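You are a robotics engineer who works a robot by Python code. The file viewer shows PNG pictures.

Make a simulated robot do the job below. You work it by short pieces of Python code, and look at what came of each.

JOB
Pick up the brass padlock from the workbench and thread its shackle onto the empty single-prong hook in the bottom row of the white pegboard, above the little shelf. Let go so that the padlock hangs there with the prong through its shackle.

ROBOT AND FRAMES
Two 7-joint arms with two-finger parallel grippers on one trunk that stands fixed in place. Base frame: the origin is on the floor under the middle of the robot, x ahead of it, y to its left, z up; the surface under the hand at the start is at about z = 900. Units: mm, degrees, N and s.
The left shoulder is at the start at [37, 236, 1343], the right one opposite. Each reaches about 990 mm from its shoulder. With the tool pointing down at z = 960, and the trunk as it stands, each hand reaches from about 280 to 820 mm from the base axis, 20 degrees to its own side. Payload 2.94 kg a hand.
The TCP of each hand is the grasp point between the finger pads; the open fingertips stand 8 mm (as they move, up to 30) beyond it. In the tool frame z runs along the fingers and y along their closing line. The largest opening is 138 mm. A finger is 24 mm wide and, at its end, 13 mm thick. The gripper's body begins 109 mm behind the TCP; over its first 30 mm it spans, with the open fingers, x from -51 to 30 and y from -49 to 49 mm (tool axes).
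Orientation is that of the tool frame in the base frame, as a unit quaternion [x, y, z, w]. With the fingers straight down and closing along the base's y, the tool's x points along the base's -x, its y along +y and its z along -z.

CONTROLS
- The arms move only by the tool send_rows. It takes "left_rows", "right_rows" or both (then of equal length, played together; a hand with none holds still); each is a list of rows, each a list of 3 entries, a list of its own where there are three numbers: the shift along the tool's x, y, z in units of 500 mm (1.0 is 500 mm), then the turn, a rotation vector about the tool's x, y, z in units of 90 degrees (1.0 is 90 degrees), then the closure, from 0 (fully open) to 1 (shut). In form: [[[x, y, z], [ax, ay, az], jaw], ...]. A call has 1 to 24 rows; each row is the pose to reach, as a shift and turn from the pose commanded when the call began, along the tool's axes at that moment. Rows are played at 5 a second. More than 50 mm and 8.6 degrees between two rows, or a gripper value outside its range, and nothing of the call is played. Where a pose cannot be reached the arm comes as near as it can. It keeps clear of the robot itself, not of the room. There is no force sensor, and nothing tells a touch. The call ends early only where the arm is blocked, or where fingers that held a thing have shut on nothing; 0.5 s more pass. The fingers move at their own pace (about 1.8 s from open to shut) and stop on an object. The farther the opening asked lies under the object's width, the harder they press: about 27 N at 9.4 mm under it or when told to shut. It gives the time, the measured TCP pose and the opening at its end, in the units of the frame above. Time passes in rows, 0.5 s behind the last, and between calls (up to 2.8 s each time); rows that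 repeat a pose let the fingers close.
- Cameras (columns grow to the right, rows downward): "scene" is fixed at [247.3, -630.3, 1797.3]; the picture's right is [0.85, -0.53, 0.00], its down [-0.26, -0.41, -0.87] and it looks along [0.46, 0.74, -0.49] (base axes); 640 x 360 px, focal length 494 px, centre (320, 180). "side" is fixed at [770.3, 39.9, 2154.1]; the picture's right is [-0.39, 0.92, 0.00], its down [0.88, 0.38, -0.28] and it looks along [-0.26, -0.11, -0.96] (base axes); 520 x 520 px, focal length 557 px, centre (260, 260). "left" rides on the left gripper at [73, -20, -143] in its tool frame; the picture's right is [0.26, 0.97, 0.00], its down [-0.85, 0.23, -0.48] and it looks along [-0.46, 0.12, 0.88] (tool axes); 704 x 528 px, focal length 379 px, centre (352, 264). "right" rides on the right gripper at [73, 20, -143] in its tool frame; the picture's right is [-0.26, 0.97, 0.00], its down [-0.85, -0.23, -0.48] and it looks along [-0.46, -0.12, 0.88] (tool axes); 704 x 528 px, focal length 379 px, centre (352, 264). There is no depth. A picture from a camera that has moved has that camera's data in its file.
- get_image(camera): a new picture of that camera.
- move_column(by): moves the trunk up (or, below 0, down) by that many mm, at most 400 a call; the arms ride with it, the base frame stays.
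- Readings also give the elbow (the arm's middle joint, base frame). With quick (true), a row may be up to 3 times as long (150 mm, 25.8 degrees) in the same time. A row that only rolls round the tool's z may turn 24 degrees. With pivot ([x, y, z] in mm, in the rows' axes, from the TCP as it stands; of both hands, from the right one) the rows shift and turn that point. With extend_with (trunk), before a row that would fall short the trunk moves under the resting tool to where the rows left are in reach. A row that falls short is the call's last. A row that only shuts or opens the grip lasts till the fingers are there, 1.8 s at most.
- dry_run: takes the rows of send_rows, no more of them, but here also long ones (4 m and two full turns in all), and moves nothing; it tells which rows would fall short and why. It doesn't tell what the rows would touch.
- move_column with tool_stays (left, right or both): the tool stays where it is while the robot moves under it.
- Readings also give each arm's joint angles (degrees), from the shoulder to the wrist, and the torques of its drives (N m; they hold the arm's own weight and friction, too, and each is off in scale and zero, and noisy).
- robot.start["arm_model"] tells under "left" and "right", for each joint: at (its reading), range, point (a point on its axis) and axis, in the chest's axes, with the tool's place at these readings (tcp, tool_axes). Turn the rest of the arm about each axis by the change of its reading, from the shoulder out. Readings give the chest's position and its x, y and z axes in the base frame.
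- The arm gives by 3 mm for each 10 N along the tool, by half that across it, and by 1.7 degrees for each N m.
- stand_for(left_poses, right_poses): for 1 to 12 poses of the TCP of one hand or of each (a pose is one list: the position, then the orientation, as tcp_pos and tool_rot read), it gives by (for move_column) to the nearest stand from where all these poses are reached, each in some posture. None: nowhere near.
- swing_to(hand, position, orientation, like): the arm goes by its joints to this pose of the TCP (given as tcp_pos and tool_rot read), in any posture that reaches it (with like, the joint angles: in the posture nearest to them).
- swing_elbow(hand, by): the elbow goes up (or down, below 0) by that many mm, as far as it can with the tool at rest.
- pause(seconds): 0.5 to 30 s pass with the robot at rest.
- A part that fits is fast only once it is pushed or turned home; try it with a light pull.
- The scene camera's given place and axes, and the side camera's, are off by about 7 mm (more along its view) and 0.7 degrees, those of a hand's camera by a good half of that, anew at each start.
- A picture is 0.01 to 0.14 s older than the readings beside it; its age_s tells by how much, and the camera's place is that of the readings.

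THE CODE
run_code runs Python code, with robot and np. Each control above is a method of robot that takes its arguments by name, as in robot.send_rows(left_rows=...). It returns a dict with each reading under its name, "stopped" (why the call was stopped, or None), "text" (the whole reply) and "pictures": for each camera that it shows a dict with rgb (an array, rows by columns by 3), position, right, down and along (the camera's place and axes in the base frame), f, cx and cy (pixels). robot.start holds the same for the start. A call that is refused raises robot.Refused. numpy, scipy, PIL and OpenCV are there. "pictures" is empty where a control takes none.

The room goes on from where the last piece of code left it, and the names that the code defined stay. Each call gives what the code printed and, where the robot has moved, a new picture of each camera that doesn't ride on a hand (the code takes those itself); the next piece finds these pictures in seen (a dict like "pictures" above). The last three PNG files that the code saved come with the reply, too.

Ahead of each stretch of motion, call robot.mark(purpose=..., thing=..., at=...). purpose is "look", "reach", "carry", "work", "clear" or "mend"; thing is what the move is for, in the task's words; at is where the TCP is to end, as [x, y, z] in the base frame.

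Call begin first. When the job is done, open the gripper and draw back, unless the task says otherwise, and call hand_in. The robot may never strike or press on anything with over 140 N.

Request:
begin()

```text
The code runs in /workdir/runs/start0.
time_s: 0.0
left_tcp_pos: [412.0, 133.9, 1605.9]
left_tool_rot: [0.0, 1.0, -0.001, 0.0]
left_opening: 137.9
left_joint angles: [163.7, 48.2, -136.6, 58.8, -23.2, 115.2, -154.6]
left_joint torques: [16.96, 0.04, 5.31, -9.92, 1.15, 0.15, 0.03]
left_elbow: [163.3, 309.2, 1691.3]
right_tcp_pos: [503.3, -306.1, 1596.1]
right_tool_rot: [0.0, 1.0, 0.0, 0.0]
right_opening: 138.2
right_joint angles: [158.7, 28.0, 143.8, 49.5, 20.8, 115.2, 150.1]
right_joint torques: [17.68, 1.04, -3.95, -7.72, 1.26, 0.05, -0.01]
right_elbow: [202.6, -221.5, 1679.8]
trunk travel left (down, up): [-473.0, 261.0]
chest position: [9.7, -0.1, 1302.7]
chest axes: [[0.9996, 0.0, -0.027], [0.0, 1.0, 0.0], [0.027, 0.0, 0.9996]]
at 0 s; pictures: scene, side
```

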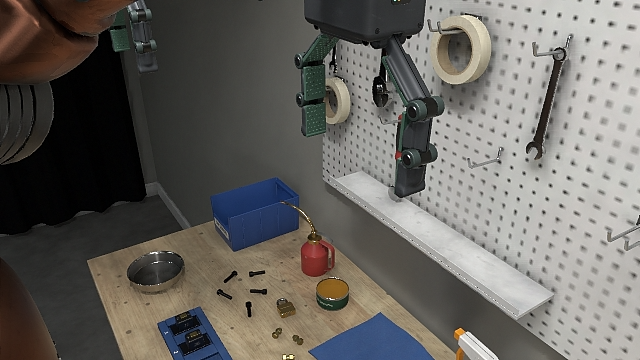

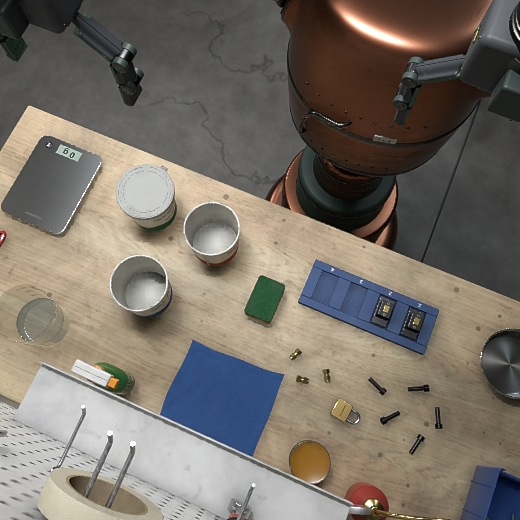

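```python
from PIL import Image
import cv2, json
print(robot.start.keys())
print(robot.start['text'])
print(json.dumps(robot.start['arm_model'], default=lambda o: np.asarray(o).tolist()))
P={}
for c in ['scene','side','left','right']:
    r=robot.get_image(camera=c)
    P[c]=r['pictures'][c]
    print(c,{k:v for k,v in P[c].items() if k!='rgb'})
def save(p,name,box=None,s=2):
    im=Image.fromarray(p['rgb'] if isinstance(p,dict) else p)
    if box: im=im.crop(box)
    im=im.resize((int(im.width*s),int(im.height*s)),Image.LANCZOS)
    im.save(name)
save(P['scene'],'a.png',s=2.5)
save(P['left'],'b.png',s=1.5)
save(P['right'],'c.png',s=1.5)
```

```text
dict_keys(['stopped', 'text', 'time_s', 'left_tcp_pos', 'left_tool_rot', 'left_opening', 'left_joint angles', 'left_joint torques', 'left_elbow', 'right_tcp_pos', 'right_tool_rot', 'right_opening', 'right_joint angles', 'right_joint torques', 'right_elbow', 'trunk travel left (down, up)', 'chest position', 'chest axes', 'pictures', 'arm_model'])
time_s: 0.0
left_tcp_pos: [412.0, 133.9, 1605.9]
left_tool_rot: [0.0, 1.0, -0.001, 0.0]
left_opening: 137.9
left_joint angles: [163.7, 48.2, -136.6, 58.8, -23.2, 115.2, -154.6]
left_joint torques: [16.96, 0.04, 5.31, -9.92, 1.15, 0.15, 0.03]
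left_elbow: [163.3, 309.2, 1691.3]
right_tcp_pos: [503.3, -306.1, 1596.1]
right_tool_rot: [0.0, 1.0, 0.0, 0.0]
right_opening: 138.2
right_joint angles: [158.7, 28.0, 143.8, 49.5, 20.8, 115.2, 150.1]
right_joint torques: [17.68, 1.04, -3.95, -7.72, 1.26, 0.05, -0.01]
right_elbow: [202.6, -221.5, 1679.8]
trunk travel left (down, up): [-473.0, 261.0]
chest position: [9.7, -0.1, 1302.7]
chest axes: [[0.9996, 0.0, -0.027], [0.0, 1.0, 0.0], [0.027, 0.0, 0.9996]]
{"left": {"at": [163.66, 48.16, -136.61, 58.76, -23.23, 115.16, -154.61], "range": [[-66.0, 170.0], [-23.0, 147.0], [-147.0, 147.0], [2.0, 144.0], [-164.0, 164.0], [-115.0, 115.0], [-172.0, 172.0]], "point": [[19.7, 175.0, 0.1], [25.8, 236.3, 41.0], [52.9, 264.2, 146.4], [141.3, 310.2, 390.9], [223.9, 284.1, 466.6], [385.4, 134.1, 571.2], [386.9, 134.0, 516.2]], "axis": [[0.0001, -0.9553, -0.2955], [-0.9597, -0.0831, 0.2685], [-0.241, -0.2485, -0.9382], [0.5541, 0.7584, -0.3432], [-0.8063, 0.3863, -0.448], [0.4274, 0.904, 0.0103], [-0.0274, 0.0015, 0.9996]], "slides": [false, false, false, false, false, false, false], "tcp": [392.4, 133.7, 314.3], "tool_axes": [[-0.9996, -0.0014, -0.0274], [-0.0014, 1.0, -0.0016], [0.0274, -0.0015, -0.9996]]}, "right": {"at": [158.69, 27.98, 143.81, 49.49, 20.77, 115.16, 150.11], "range": [[-66.0, 170.0], [-23.0, 147.0], [-147.0, 147.0], [2.0, 144.0], [-164.0, 164.0], [-115.0, 115.0], [-172.0, 172.0]], "point": [[19.7, -174.9, 0.1], [27.6, -236.4, 40.5], [67.7, -226.1, 144.9], [183.7, -223.4, 382.0], [263.1, -257.2, 458.0], [477.4, -306.4, 563.9], [478.9, -306.4, 508.9]], "axis": [[-0.0001, -0.9553, 0.2955], [0.9317, -0.1074, -0.3469], [0.3567, 0.0915, 0.9297], [0.6051, 0.7355, -0.3046], [0.7728, -0.4509, 0.4465], [0.498, 0.8671, 0.0136], [0.0273, 0.0, -0.9996]], "slides": [false, false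, false, false, false, false, false], "tcp": [484.4, -306.4, 307.0], "tool_axes": [[-0.9996, -0.0001, -0.0273], [-0.0001, 1.0, 0.0], [0.0273, 0.0, -0.9996]]}}
scene {'position': array([ 247.3, -630.3, 1797.3]), 'right': array([ 0.8482, -0.5297,  0.    ]), 'down': array([-0.2571, -0.4117, -0.8743]), 'along': array([ 0.4631,  0.7416, -0.4854]), 'f': 494.5, 'cx': 320.0, 'cy': 180.0, 'age_s': 0.088}
side {'position': array([ 770.3,   39.9, 2154.1]), 'right': array([-0.3949,  0.9187,  0.    ]), 'down': array([ 0.882 ,  0.3791, -0.2801]), 'along': array([-0.2573, -0.1106, -0.96  ]), 'f': 557.1, 'cx': 260.0, 'cy': 260.0, 'age_s': 0.083}
left {'position': array([ 339.8,  112.8, 1748.4]), 'right': array([-0.2631,  0.9647, -0.0014]), 'down': array([0.8487, 0.2322, 0.4751]), 'along': array([ 0.4587,  0.1239, -0.8799]), 'f': 378.8, 'cx': 352.0, 'cy': 264.0, 'age_s': 0.078}
right {'position': array([ 429.8, -285.5, 1738.4]), 'right': array([2.629e-01, 9.648e-01, 6.000e-04]), 'down': array([ 0.8488, -0.2317,  0.4753]), 'along': array([ 0.4587, -0.1244, -0.8798]), 'f': 378.8, 'cx': 352.0, 'cy': 264.0, 'age_s': 0.069}
at 0 s; pictures: a.png, b.png, c.png
```

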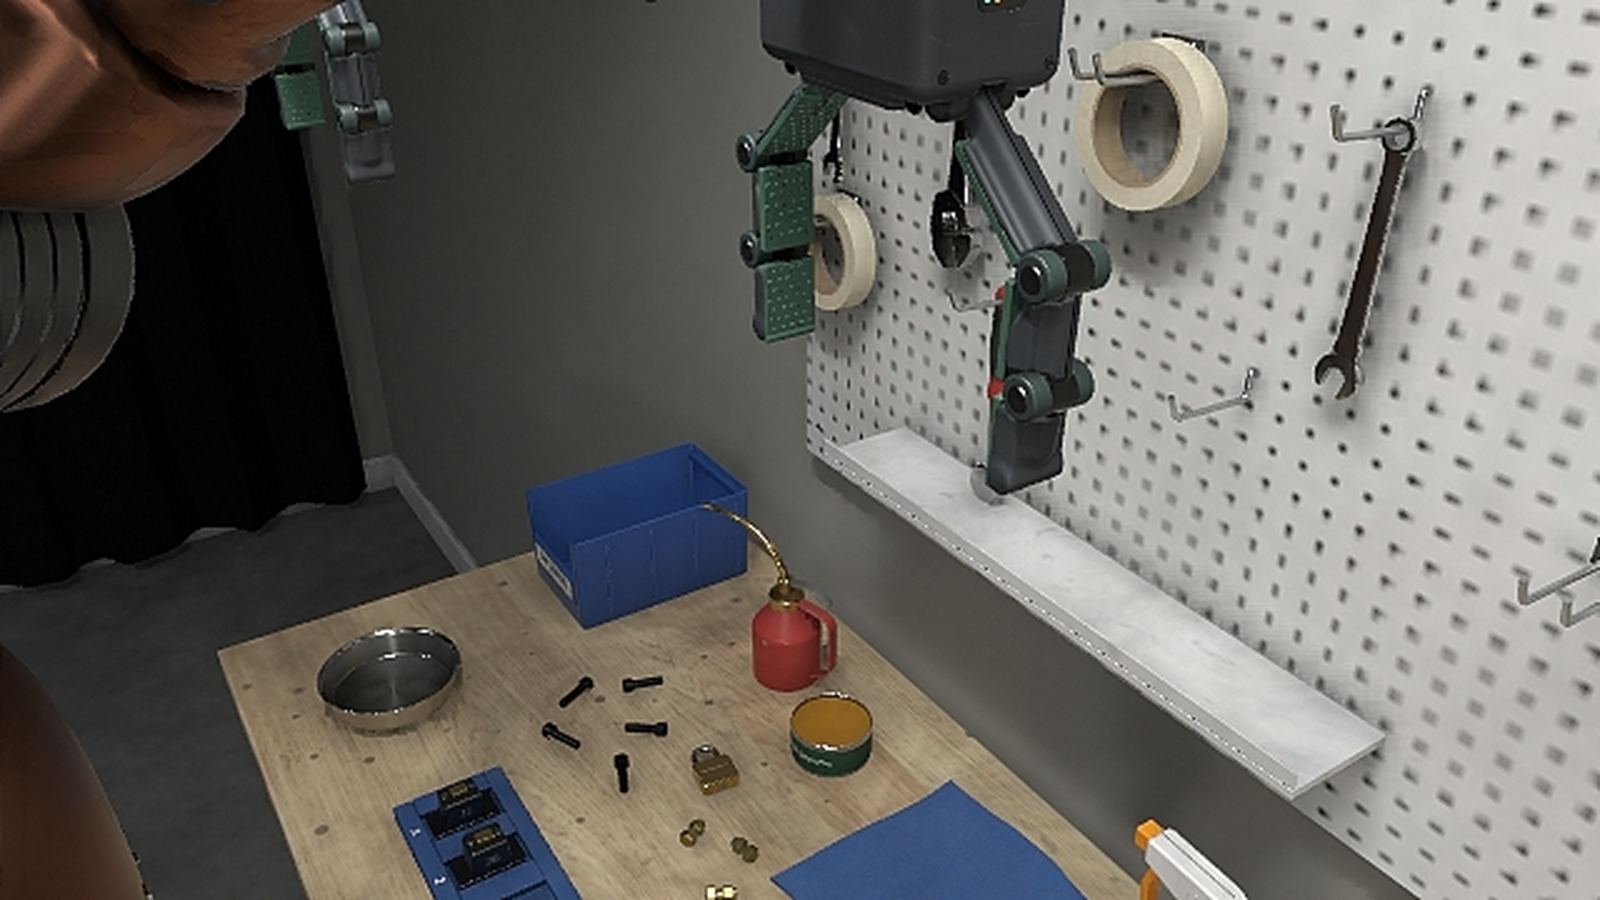

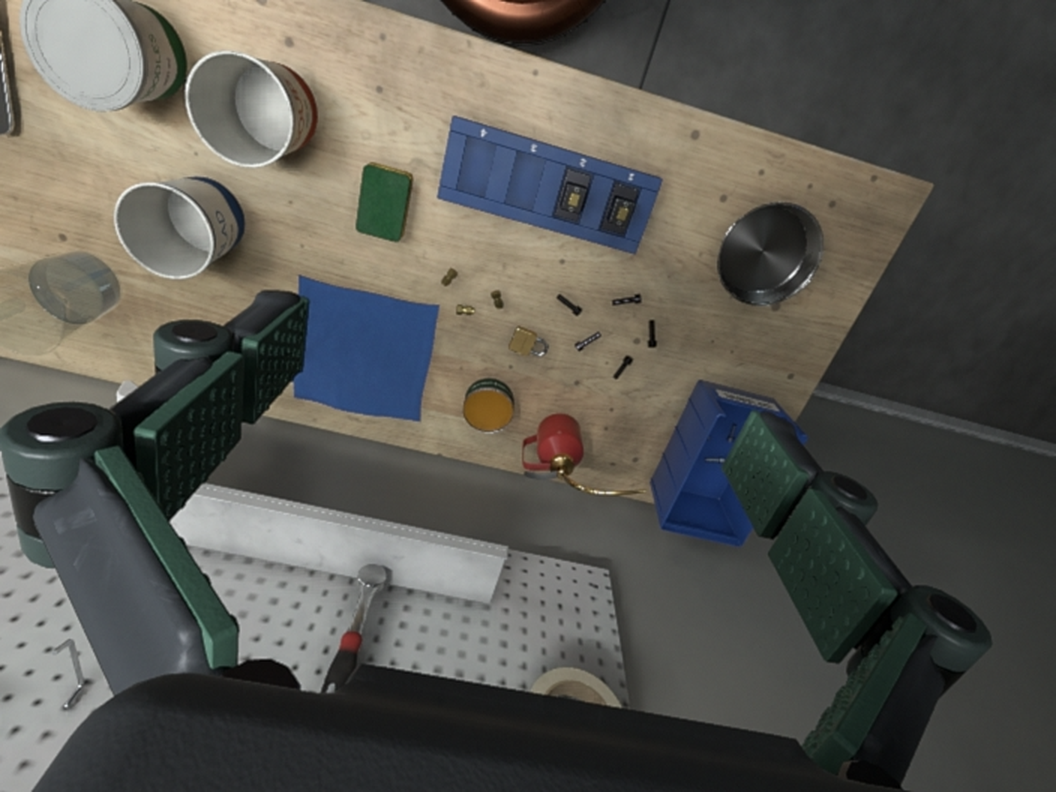

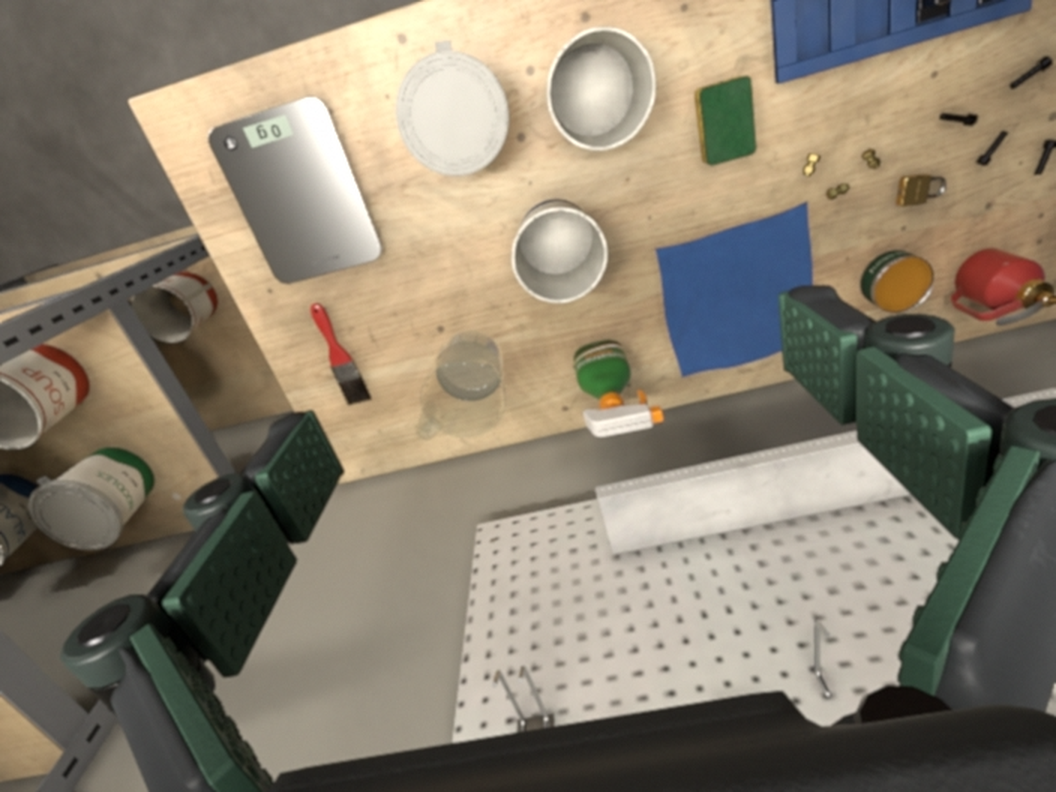

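```python
from PIL import ImageDraw
def crop(p,box,s=8,grid=10,pts=None):
    im=Image.fromarray(p['rgb']).crop(box)
    im=im.resize((int(im.width*s),int(im.height*s)),Image.BICUBIC)
    d=ImageDraw.Draw(im)
    if grid:
        for x in range((box[0]//grid+1)*grid,box[2],grid):
            X=(x-box[0])*s; d.line([(X,0),(X,8)],fill=(255,255,0)); d.text((X+2,8),str(x),fill=(255,0,0))
        for y in range((box[1]//grid+1)*grid,box[3],grid):
            Y=(y-box[1])*s; d.line([(0,Y),(8,Y)],fill=(255,255,0)); d.text((10,Y-4),str(y),fill=(255,0,0))
    if pts is not None:
        for (u,v) in pts:
            X=(u-box[0])*s;Y=(v-box[1])*s
            d.ellipse([X-2,Y-2,X+2,Y+2],fill=(255,0,255))
    return im
def montage(ims,name,cols=2):
    w=max(i.width for i in ims);h=max(i.height for i in ims)
    rows=(len(ims)+cols-1)//cols
    M=Image.new('RGB',(w*cols,h*rows))
    for k,i in enumerate(ims): M.paste(i,((k%cols)*w,(k//cols)*h))
    M.save(name)
montage([crop(P['scene'],(260,285,310,330),12),crop(P['side'],(320,390,370,435),12),crop(P['left'],(328,205,378,250),12),crop(P['right'],(590,105,640,150),12)],'a.png')
montage([crop(P['scene'],(455,130,525,190),10),crop(P['side'],(30,395,110,480),7),crop(P['left'],(15,420,85,480),10),crop(P['right'],(515,405,585,470),9)],'b.png')
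save(P['side'],'c.png',s=2.5)
```

```text
at 0 s; pictures: a.png, b.png, c.png
```

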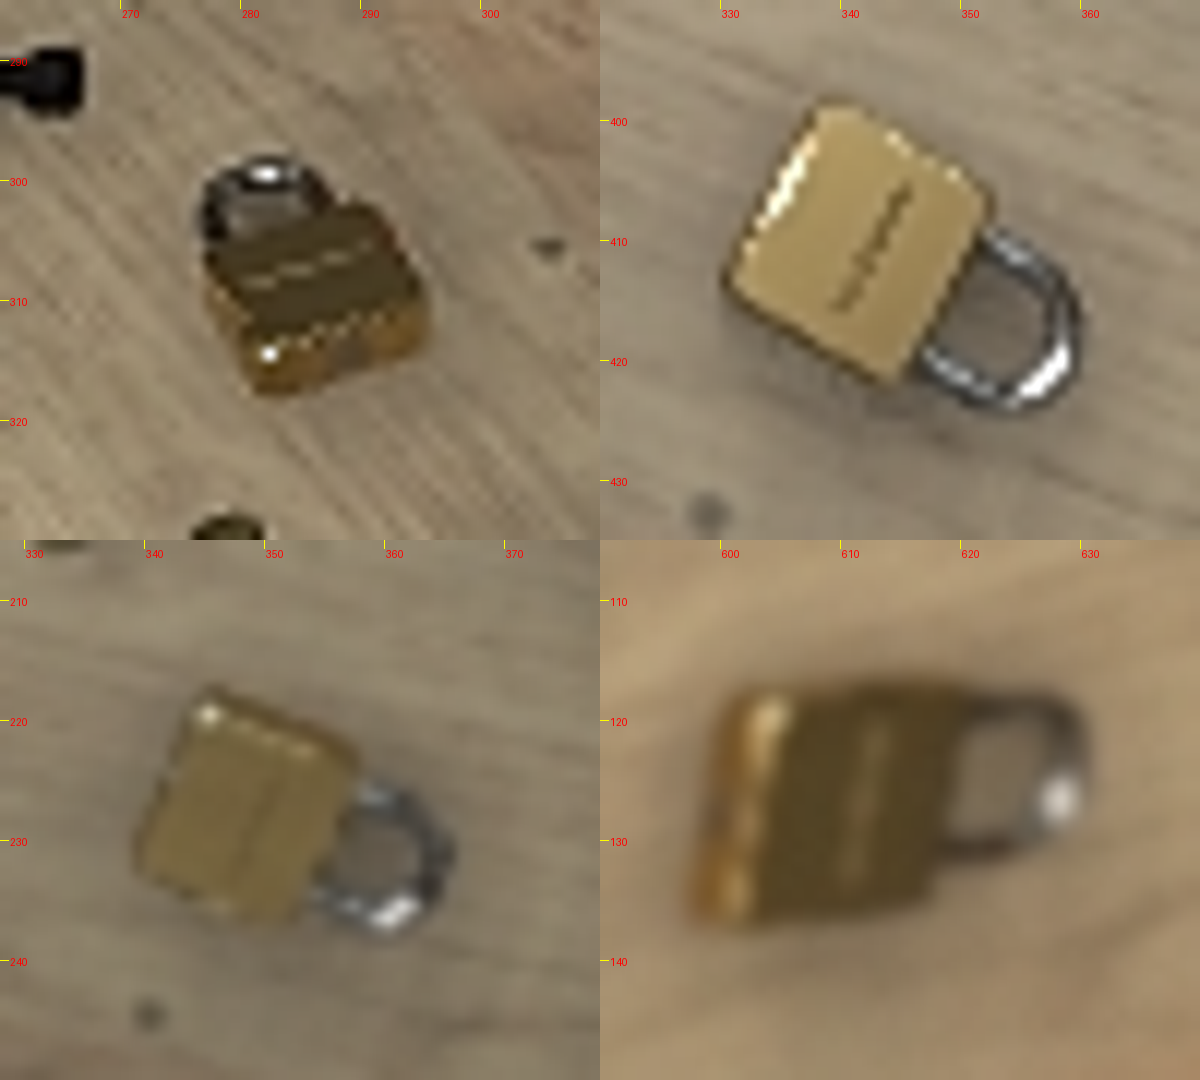

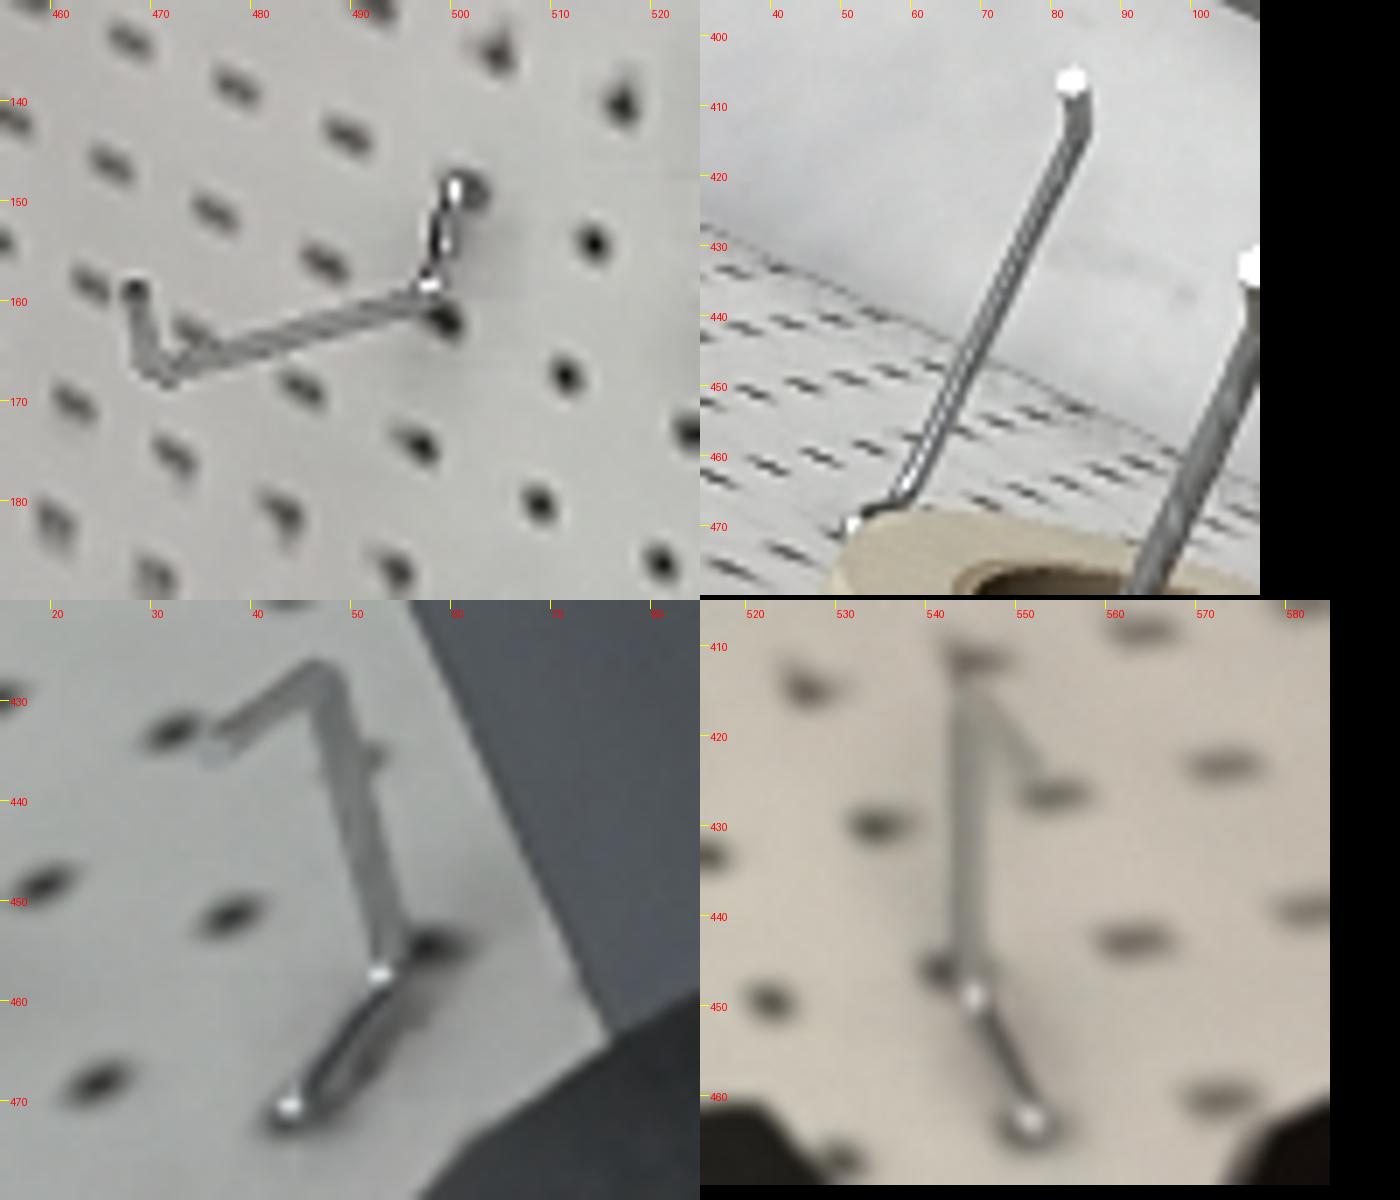

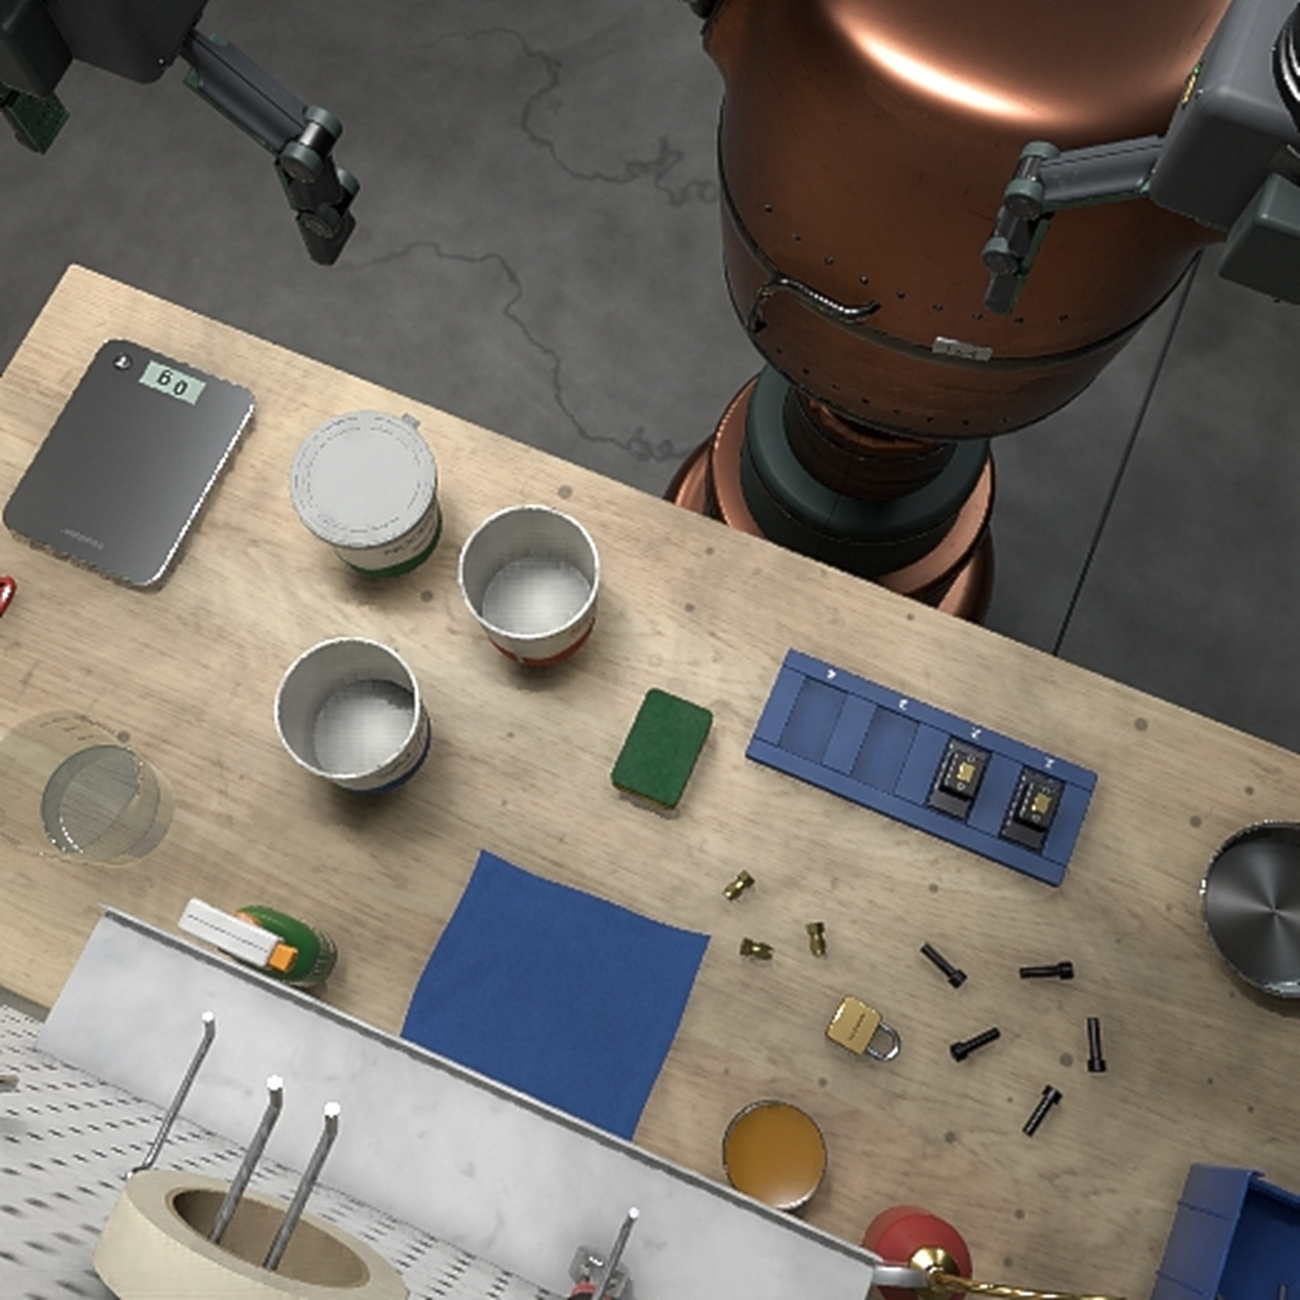

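```python
from scipy.spatial.transform import Rotation as Rot
from scipy.optimize import least_squares
np.set_printoptions(precision=2,suppress=True,linewidth=150)
def ray(p,uv):
    d=p['along']+p['right']*(uv[0]-p['cx'])/p['f']+p['down']*(uv[1]-p['cy'])/p['f']
    return d/np.linalg.norm(d)
def proj(p,X):
    d=np.asarray(X,float)-p['position']; z=d@p['along']
    return np.stack([p['cx']+p['f']*(d@p['right'])/z,p['cy']+p['f']*(d@p['down'])/z],-1)
def tri(obs):
    A=np.zeros((3,3));b=np.zeros(3)
    for p,uv in obs:
        d=ray(p,uv);M=np.eye(3)-np.outer(d,d);A+=M;b+=M@p['position']
    X=np.linalg.solve(A,b)
    return X,[proj(p,X)-uv for p,uv in obs]
def onplane(p,uv,val,ax=2):
    d=ray(p,uv);return p['position']+d*(val-p['position'][ax])/d[ax]
O={'tip':dict(scene=(468.5,159.0),side=(83.2,406.5),left=(36.5,434.8),right=(552.5,424.5)),
'bend':dict(scene=(471,167.3),side=(84,414.5),left=(46.8,427.5),right=(544.5,414)),
'root':dict(scene=(498,159.5),side=(59,465.5),left=(54,457),right=(544.8,448.5)),
'top':dict(scene=(500.5,148.8),side=(52,469.8),left=(44,470.8),right=(551.7,462.7)),
'lockline':dict(scene=(284.7,306.9),side=(342.7,410.5),left=(349.3,229),right=(612,126.8)),
'shtop':dict(scene=(281,299.3),side=(358.3,420),left=(363.8,233),right=(629.5,124)),
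}
for k,o in O.items():
    X,r=tri([(P[c],uv) for c,uv in o.items()]);print(k,X,np.array(r).ravel())
montage([crop(P['scene'],(150,250,400,360),5,20),crop(P['side'],(230,250,460,470),5,20)],'a.png',1)
montage([crop(P['left'],(230,70,460,290),5,20),crop(P['right'],(450,0,704,150),5,20)],'b.png',1)
```

```text
tip [ 835.01 -159.33 1443.31] [ 6.73 -1.13  7.84 -0.17 -6.3   3.19  0.52 -6.75]
bend [ 844.25 -159.45 1424.6 ] [ 6.52 -0.47  7.81 -0.85 -4.79  2.19  1.21 -4.17]
root [ 910.53 -159.52 1422.08] [ 6.72 -0.9   8.01 -0.75 -5.23  2.67  1.44 -5.34]
top [ 913.15 -159.34 1440.76] [ 7.2  -0.57  8.92 -1.73 -4.87  3.26  1.58 -4.74]
lockline [676.48 196.14 925.05] [ 5.78 -1.97  2.08  0.07 -0.29 -1.67  0.66 -5.09]
shtop [682.24 233.54 917.81] [ 4.45 -1.82  1.43  0.38 -0.24 -0.87  0.11 -5.03]
at 0 s; pictures: none, as the robot has not moved
```

View /workdir/runs/start0/a.png

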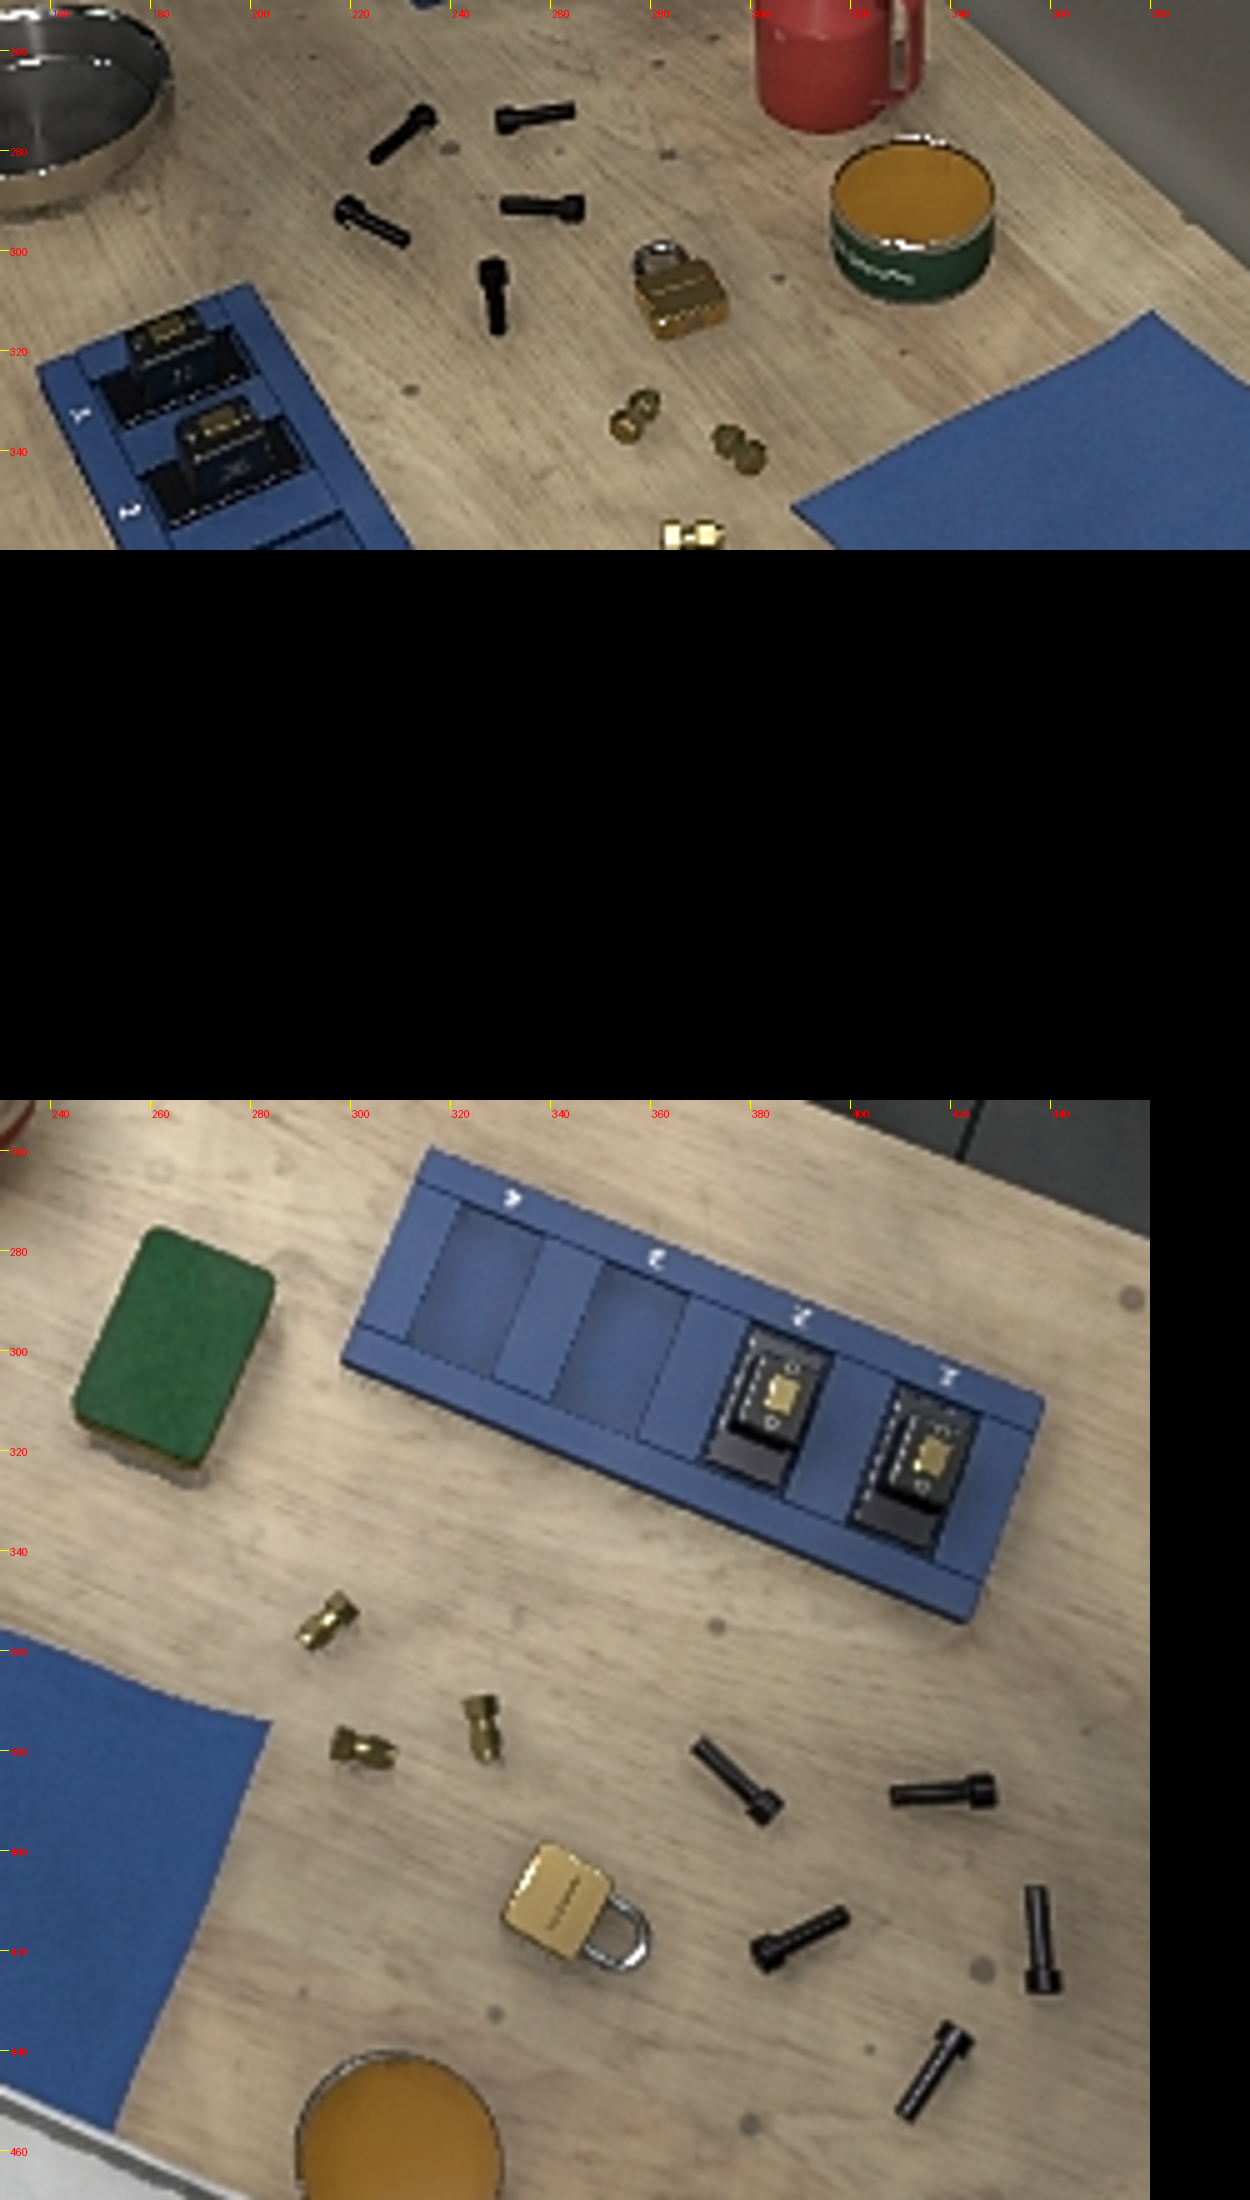

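View /workdir/runs/start0/b.png

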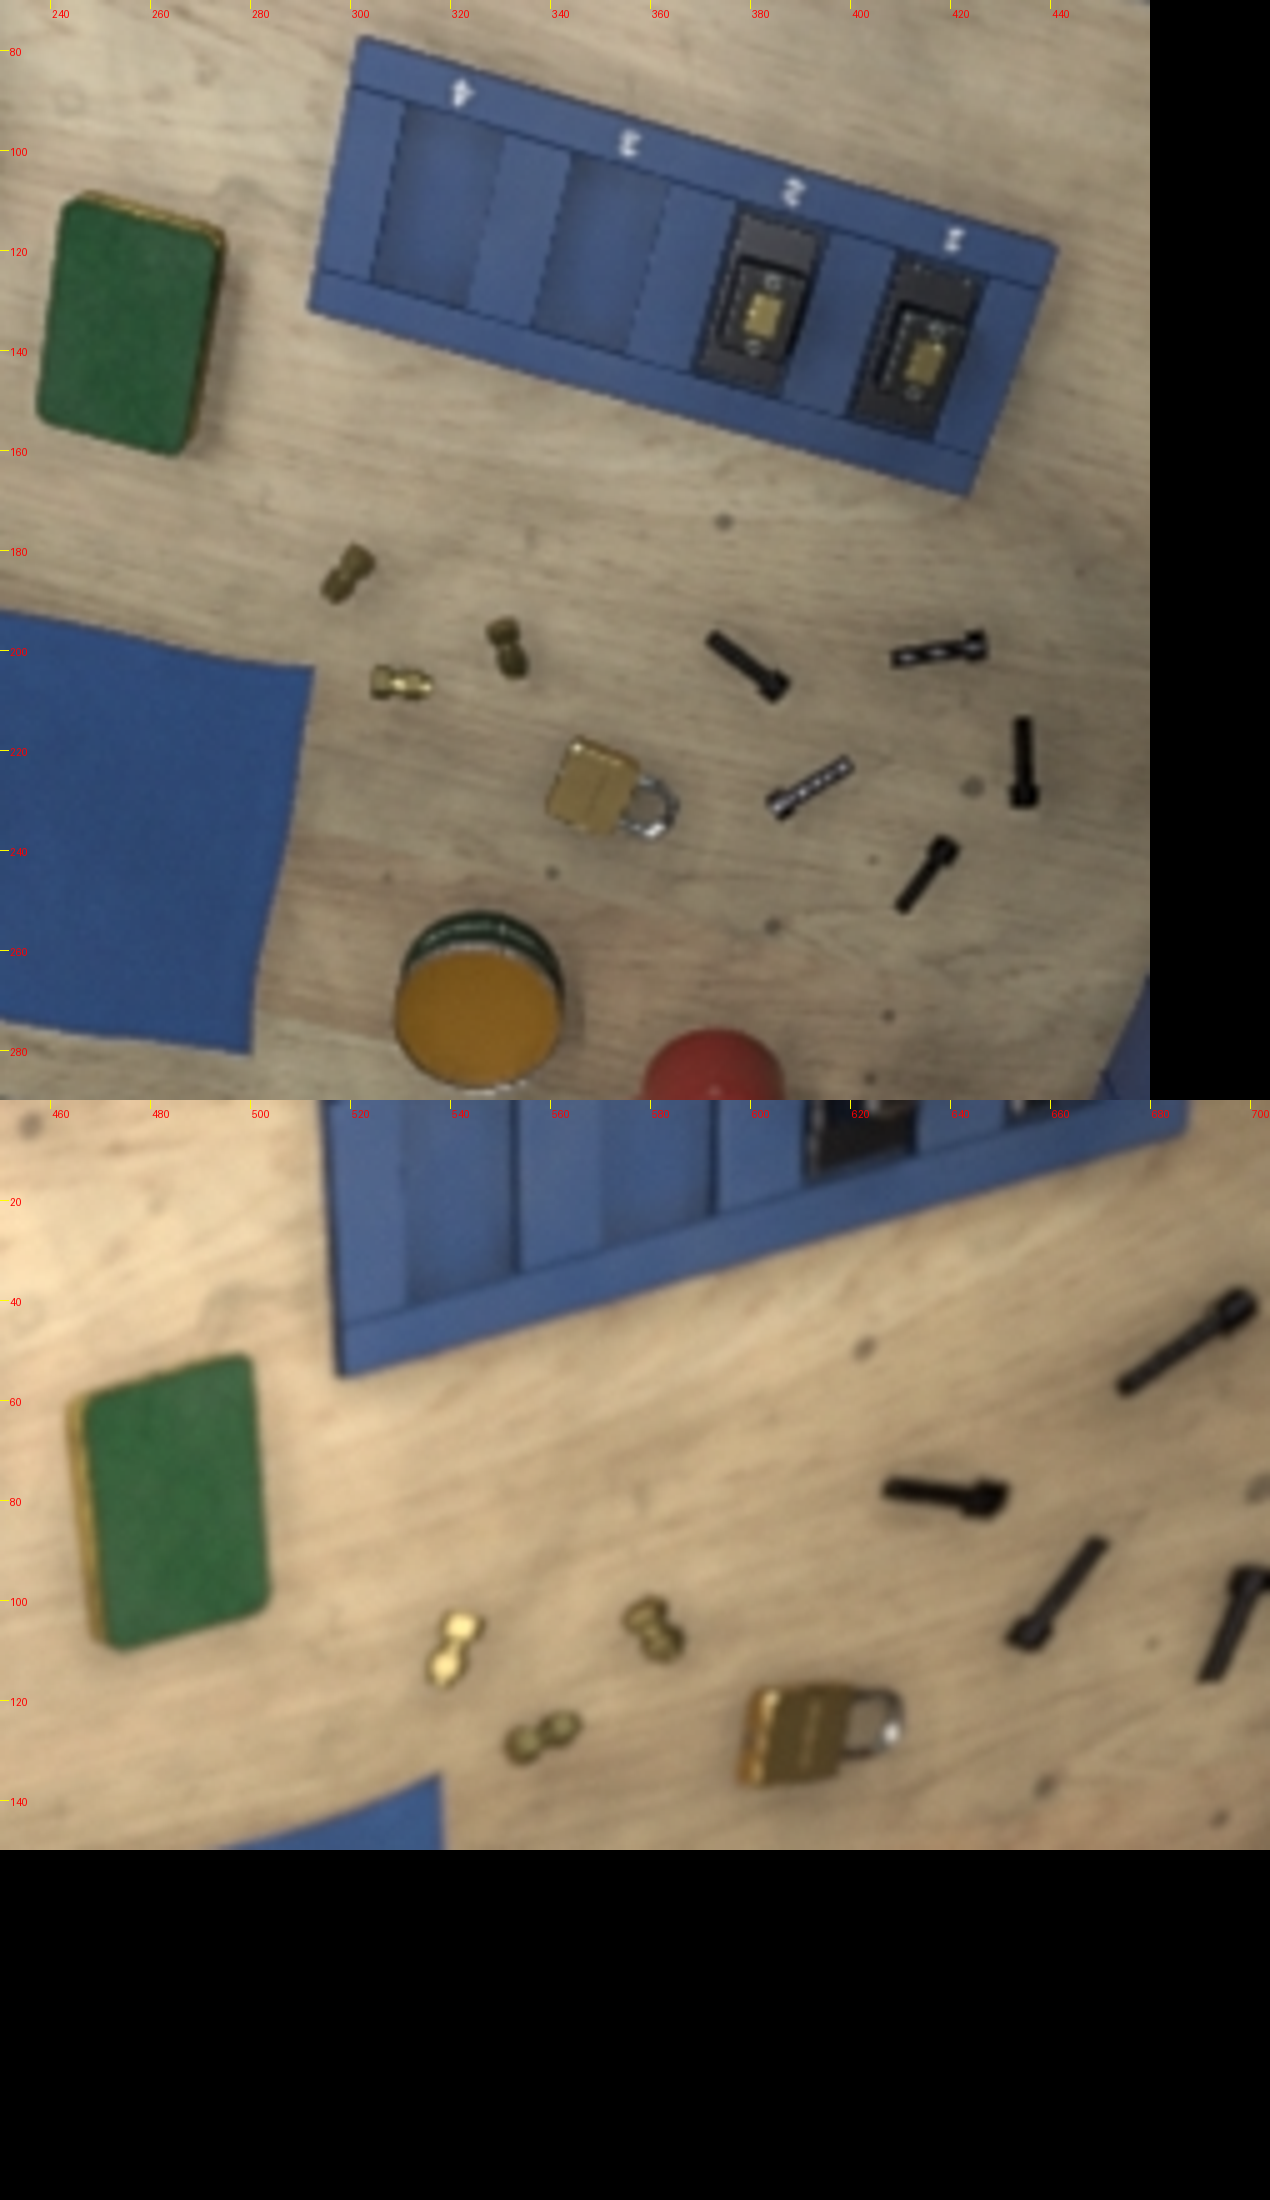

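```python
from scipy import ndimage as ndi
def dark(p,uv,r=3,sig=1.0):
    g=p['rgb'].astype(float).mean(2)
    G=ndi.gaussian_filter(g,sig)-ndi.gaussian_filter(g,sig*3.5)
    x0,y0=int(uv[0]),int(uv[1])
    w=G[y0-r:y0+r+1,x0-r:x0+r+1]
    j,i=np.unravel_index(w.argmin(),w.shape);y=y0-r+j;x=x0-r+i
    dx=0.5*(G[y,x-1]-G[y,x+1])/(G[y,x-1]-2*G[y,x]+G[y,x+1]);dy=0.5*(G[y-1,x]-G[y+1,x])/(G[y-1,x]-2*G[y,x]+G[y+1,x])
    return (x+dx+.5,y+dy+.5),G[y,x]
K={'k1':dict(scene=(232,328),side=(373.4,355.2),left=(374.8,174.4),right=(622.8,49.6)),
'k2':dict(scene=(240,279.8),side=(426.4,424),left=(424.6,227.4)),
'k3':dict(scene=(283.6,281),side=(380,454.8),left=(384.6,255.2),right=(659.2,137)),
'k4':dict(scene=(305.8,305.6),side=(329,432.8),left=(340.4,244.6)),
'k5':dict(scene=(262,280.2),side=(404,440),left=(404.6,242),right=(680.4,108.6)),
'k6':dict(scene=(281.4,262.8),left=(407.6,273.2),right=(693.8,143.8),side=(407.6,485.2)),
'k7':dict(side=(456.4,289.6),left=(463.3,89.3),scene=(128.8,331.6)),
'k8':dict(side=(478.4,328.4),left=(482,132),scene=(154.4,301.2)),
'k9':dict(side=(226,196.8),left=(192.7,28),right=(400,9)),
'k10':dict(side=(276,243.2),left=(255.3,64),right=(456,5)),
'k11':dict(side=(170.8,238.4),right=(351.3,64.7)),
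}
for k,o in K.items():
    print(k,[(c,onplane(P[c],uv,900)[:2].round(0).tolist()) for c,uv in o.items()])
AM=robot.start['arm_model']
def fk(side,q,chest=None,axes=None,full=False):
    m=AM[side]
    if chest is None: chest=np.array(robot.start['chest position']);axes=np.array(robot.start['chest axes'])
    R=np.eye(3);t=np.zeros(3);pts=[]
    for a0,a,p,ax in zip(m['at'],q,m['point'],m['axis']):
        p=np.array(p);ax=np.array(ax)/np.linalg.norm(ax)
        pts.append(R@p+t)
        Rj=Rot.from_rotvec(ax*np.radians(a-a0)).as_matrix()
        t=t+R@(p-Rj@p);R=R@Rj
    C=np.array(axes).T
    pos=C@(R@np.array(m['tcp'])+t)+chest;Rt=C@R@np.array(m['tool_axes']).T
    if full: return pos,Rt,[C@p+chest for p in pts]
    return pos,Rt
print(fk('left',robot.start['left_joint angles'],full=True))
print(fk('right',robot.start['right_joint angles'],full=True))
```

```text
k1 [('scene', [530.0, 226.0]), ('side', [538.0, 216.0]), ('left', [547.0, 221.0]), ('right', [551.0, 223.0])]
k2 [('scene', [619.0, 379.0]), ('side', [631.0, 371.0]), ('left', [639.0, 375.0])]
k3 [('scene', [718.0, 311.0]), ('side', [730.0, 301.0]), ('left', [736.0, 305.0]), ('right', [742.0, 308.0])]
k4 [('scene', [721.0, 197.0]), ('side', [731.0, 185.0]), ('left', [737.0, 190.0])]
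k5 [('scene', [669.0, 345.0]), ('side', [681.0, 338.0]), ('left', [688.0, 341.0]), ('right', [694.0, 344.0])]
k6 [('scene', [750.0, 384.0]), ('left', [770.0, 378.0]), ('right', [777.0, 382.0]), ('side', [764.0, 374.0])]
k7 [('side', [320.0, 340.0]), ('left', [332.0, 345.0]), ('scene', [314.0, 347.0])]
k8 [('side', [387.0, 413.0]), ('left', [399.0, 416.0]), ('scene', [396.0, 419.0])]
k9 [('side', [320.0, -243.0]), ('left', [369.0, -195.0]), ('right', [374.0, -178.0])]
k10 [('side', [381.0, -86.0]), ('left', [398.0, -71.0]), ('right', [395.0, -77.0])]
k11 [('side', [469.0, -320.0]), ('right', [438.0, -289.0])]
(array([ 409.88,  133.67, 1606.48]), array([[-1., -0., -0.],
       [-0.,  1., -0.],
       [ 0., -0., -1.]]), [array([  29.39,  174.9 , 1302.27]), array([  36.58,  236.2 , 1342.99]), array([  66.44,  264.17, 1447.62]), array([ 161.23,  310.33, 1689.68]), array([ 245.81,  284.22, 1763.14]), array([ 409.97,  134.19, 1863.46]), array([ 409.95,  134.06, 1808.44])])
(array([ 502.  , -306.48, 1596.57]), array([[-1., -0.,  0.],
       [-0.,  1.,  0.],
       [-0.,  0., -1.]]), [array([  29.39, -175.  , 1302.27]), array([  38.38, -236.5 , 1342.44]), array([  81.26, -226.24, 1445.73]), array([ 203.57, -223.63, 1679.63]), array([ 284.97, -257.48, 1753.45]), array([ 502.01, -306.77, 1853.55]), array([ 502.01, -306.71, 1798.54])])
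at 0 s; pictures: none, as the robot has not moved
```

```python
K['k9']=dict(side=(226,196.8));K['k10']=dict(side=(276,243.2));K['k11']=dict(side=(170.8,238.4)); K['k12']=dict(side=(284,220.4))
for k in ['k9','k10','k11','k12']:
    X=onplane(P['side'],K[k]['side'],900)+[12,6,0]
    for c in ['left','right']:
        uv=proj(P[c],X);print(k,c,uv)
        if 6<uv[0]<698 and 6<uv[1]<520: print('   ',dark(P[c],uv,4))
montage([crop(P['scene'],(490,270,570,330),6,10),crop(P['scene'],(310,160,390,220),6,10),crop(P['side'],(0,350,80,430),5,10),crop(P['left'],(300,350,420,410),5,10),crop(P['right'],(370,310,450,380),6,10),crop(P['right'],(300,330,380,390),6,10)],'a.png',3)
```

```text
k9 left [170.82  -1.85]
k9 right [363.15  -7.7 ]
k10 left [251.1   59.88]
    ((np.float64(252.91543059384603), np.float64(59.554914416962866)), np.float64(-28.953419280178764))
k10 right [454.42   4.05]
k11 left [128.38  72.86]
    ((np.float64(128.73390727814262), np.float64(70.57988584234324)), np.float64(-16.856084368059584))
k11 right [344.75  91.23]
    ((np.float64(347.35832356500146), np.float64(91.46770435912262)), np.float64(-28.383603484728155))
k12 left [253.15  24.23]
    ((np.float64(255.14303736512272), np.float64(24.808562777187248)), np.float64(-23.830790569640698))
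k12 right [447.03 -35.01]
at 0 s; pictures: a.png
```

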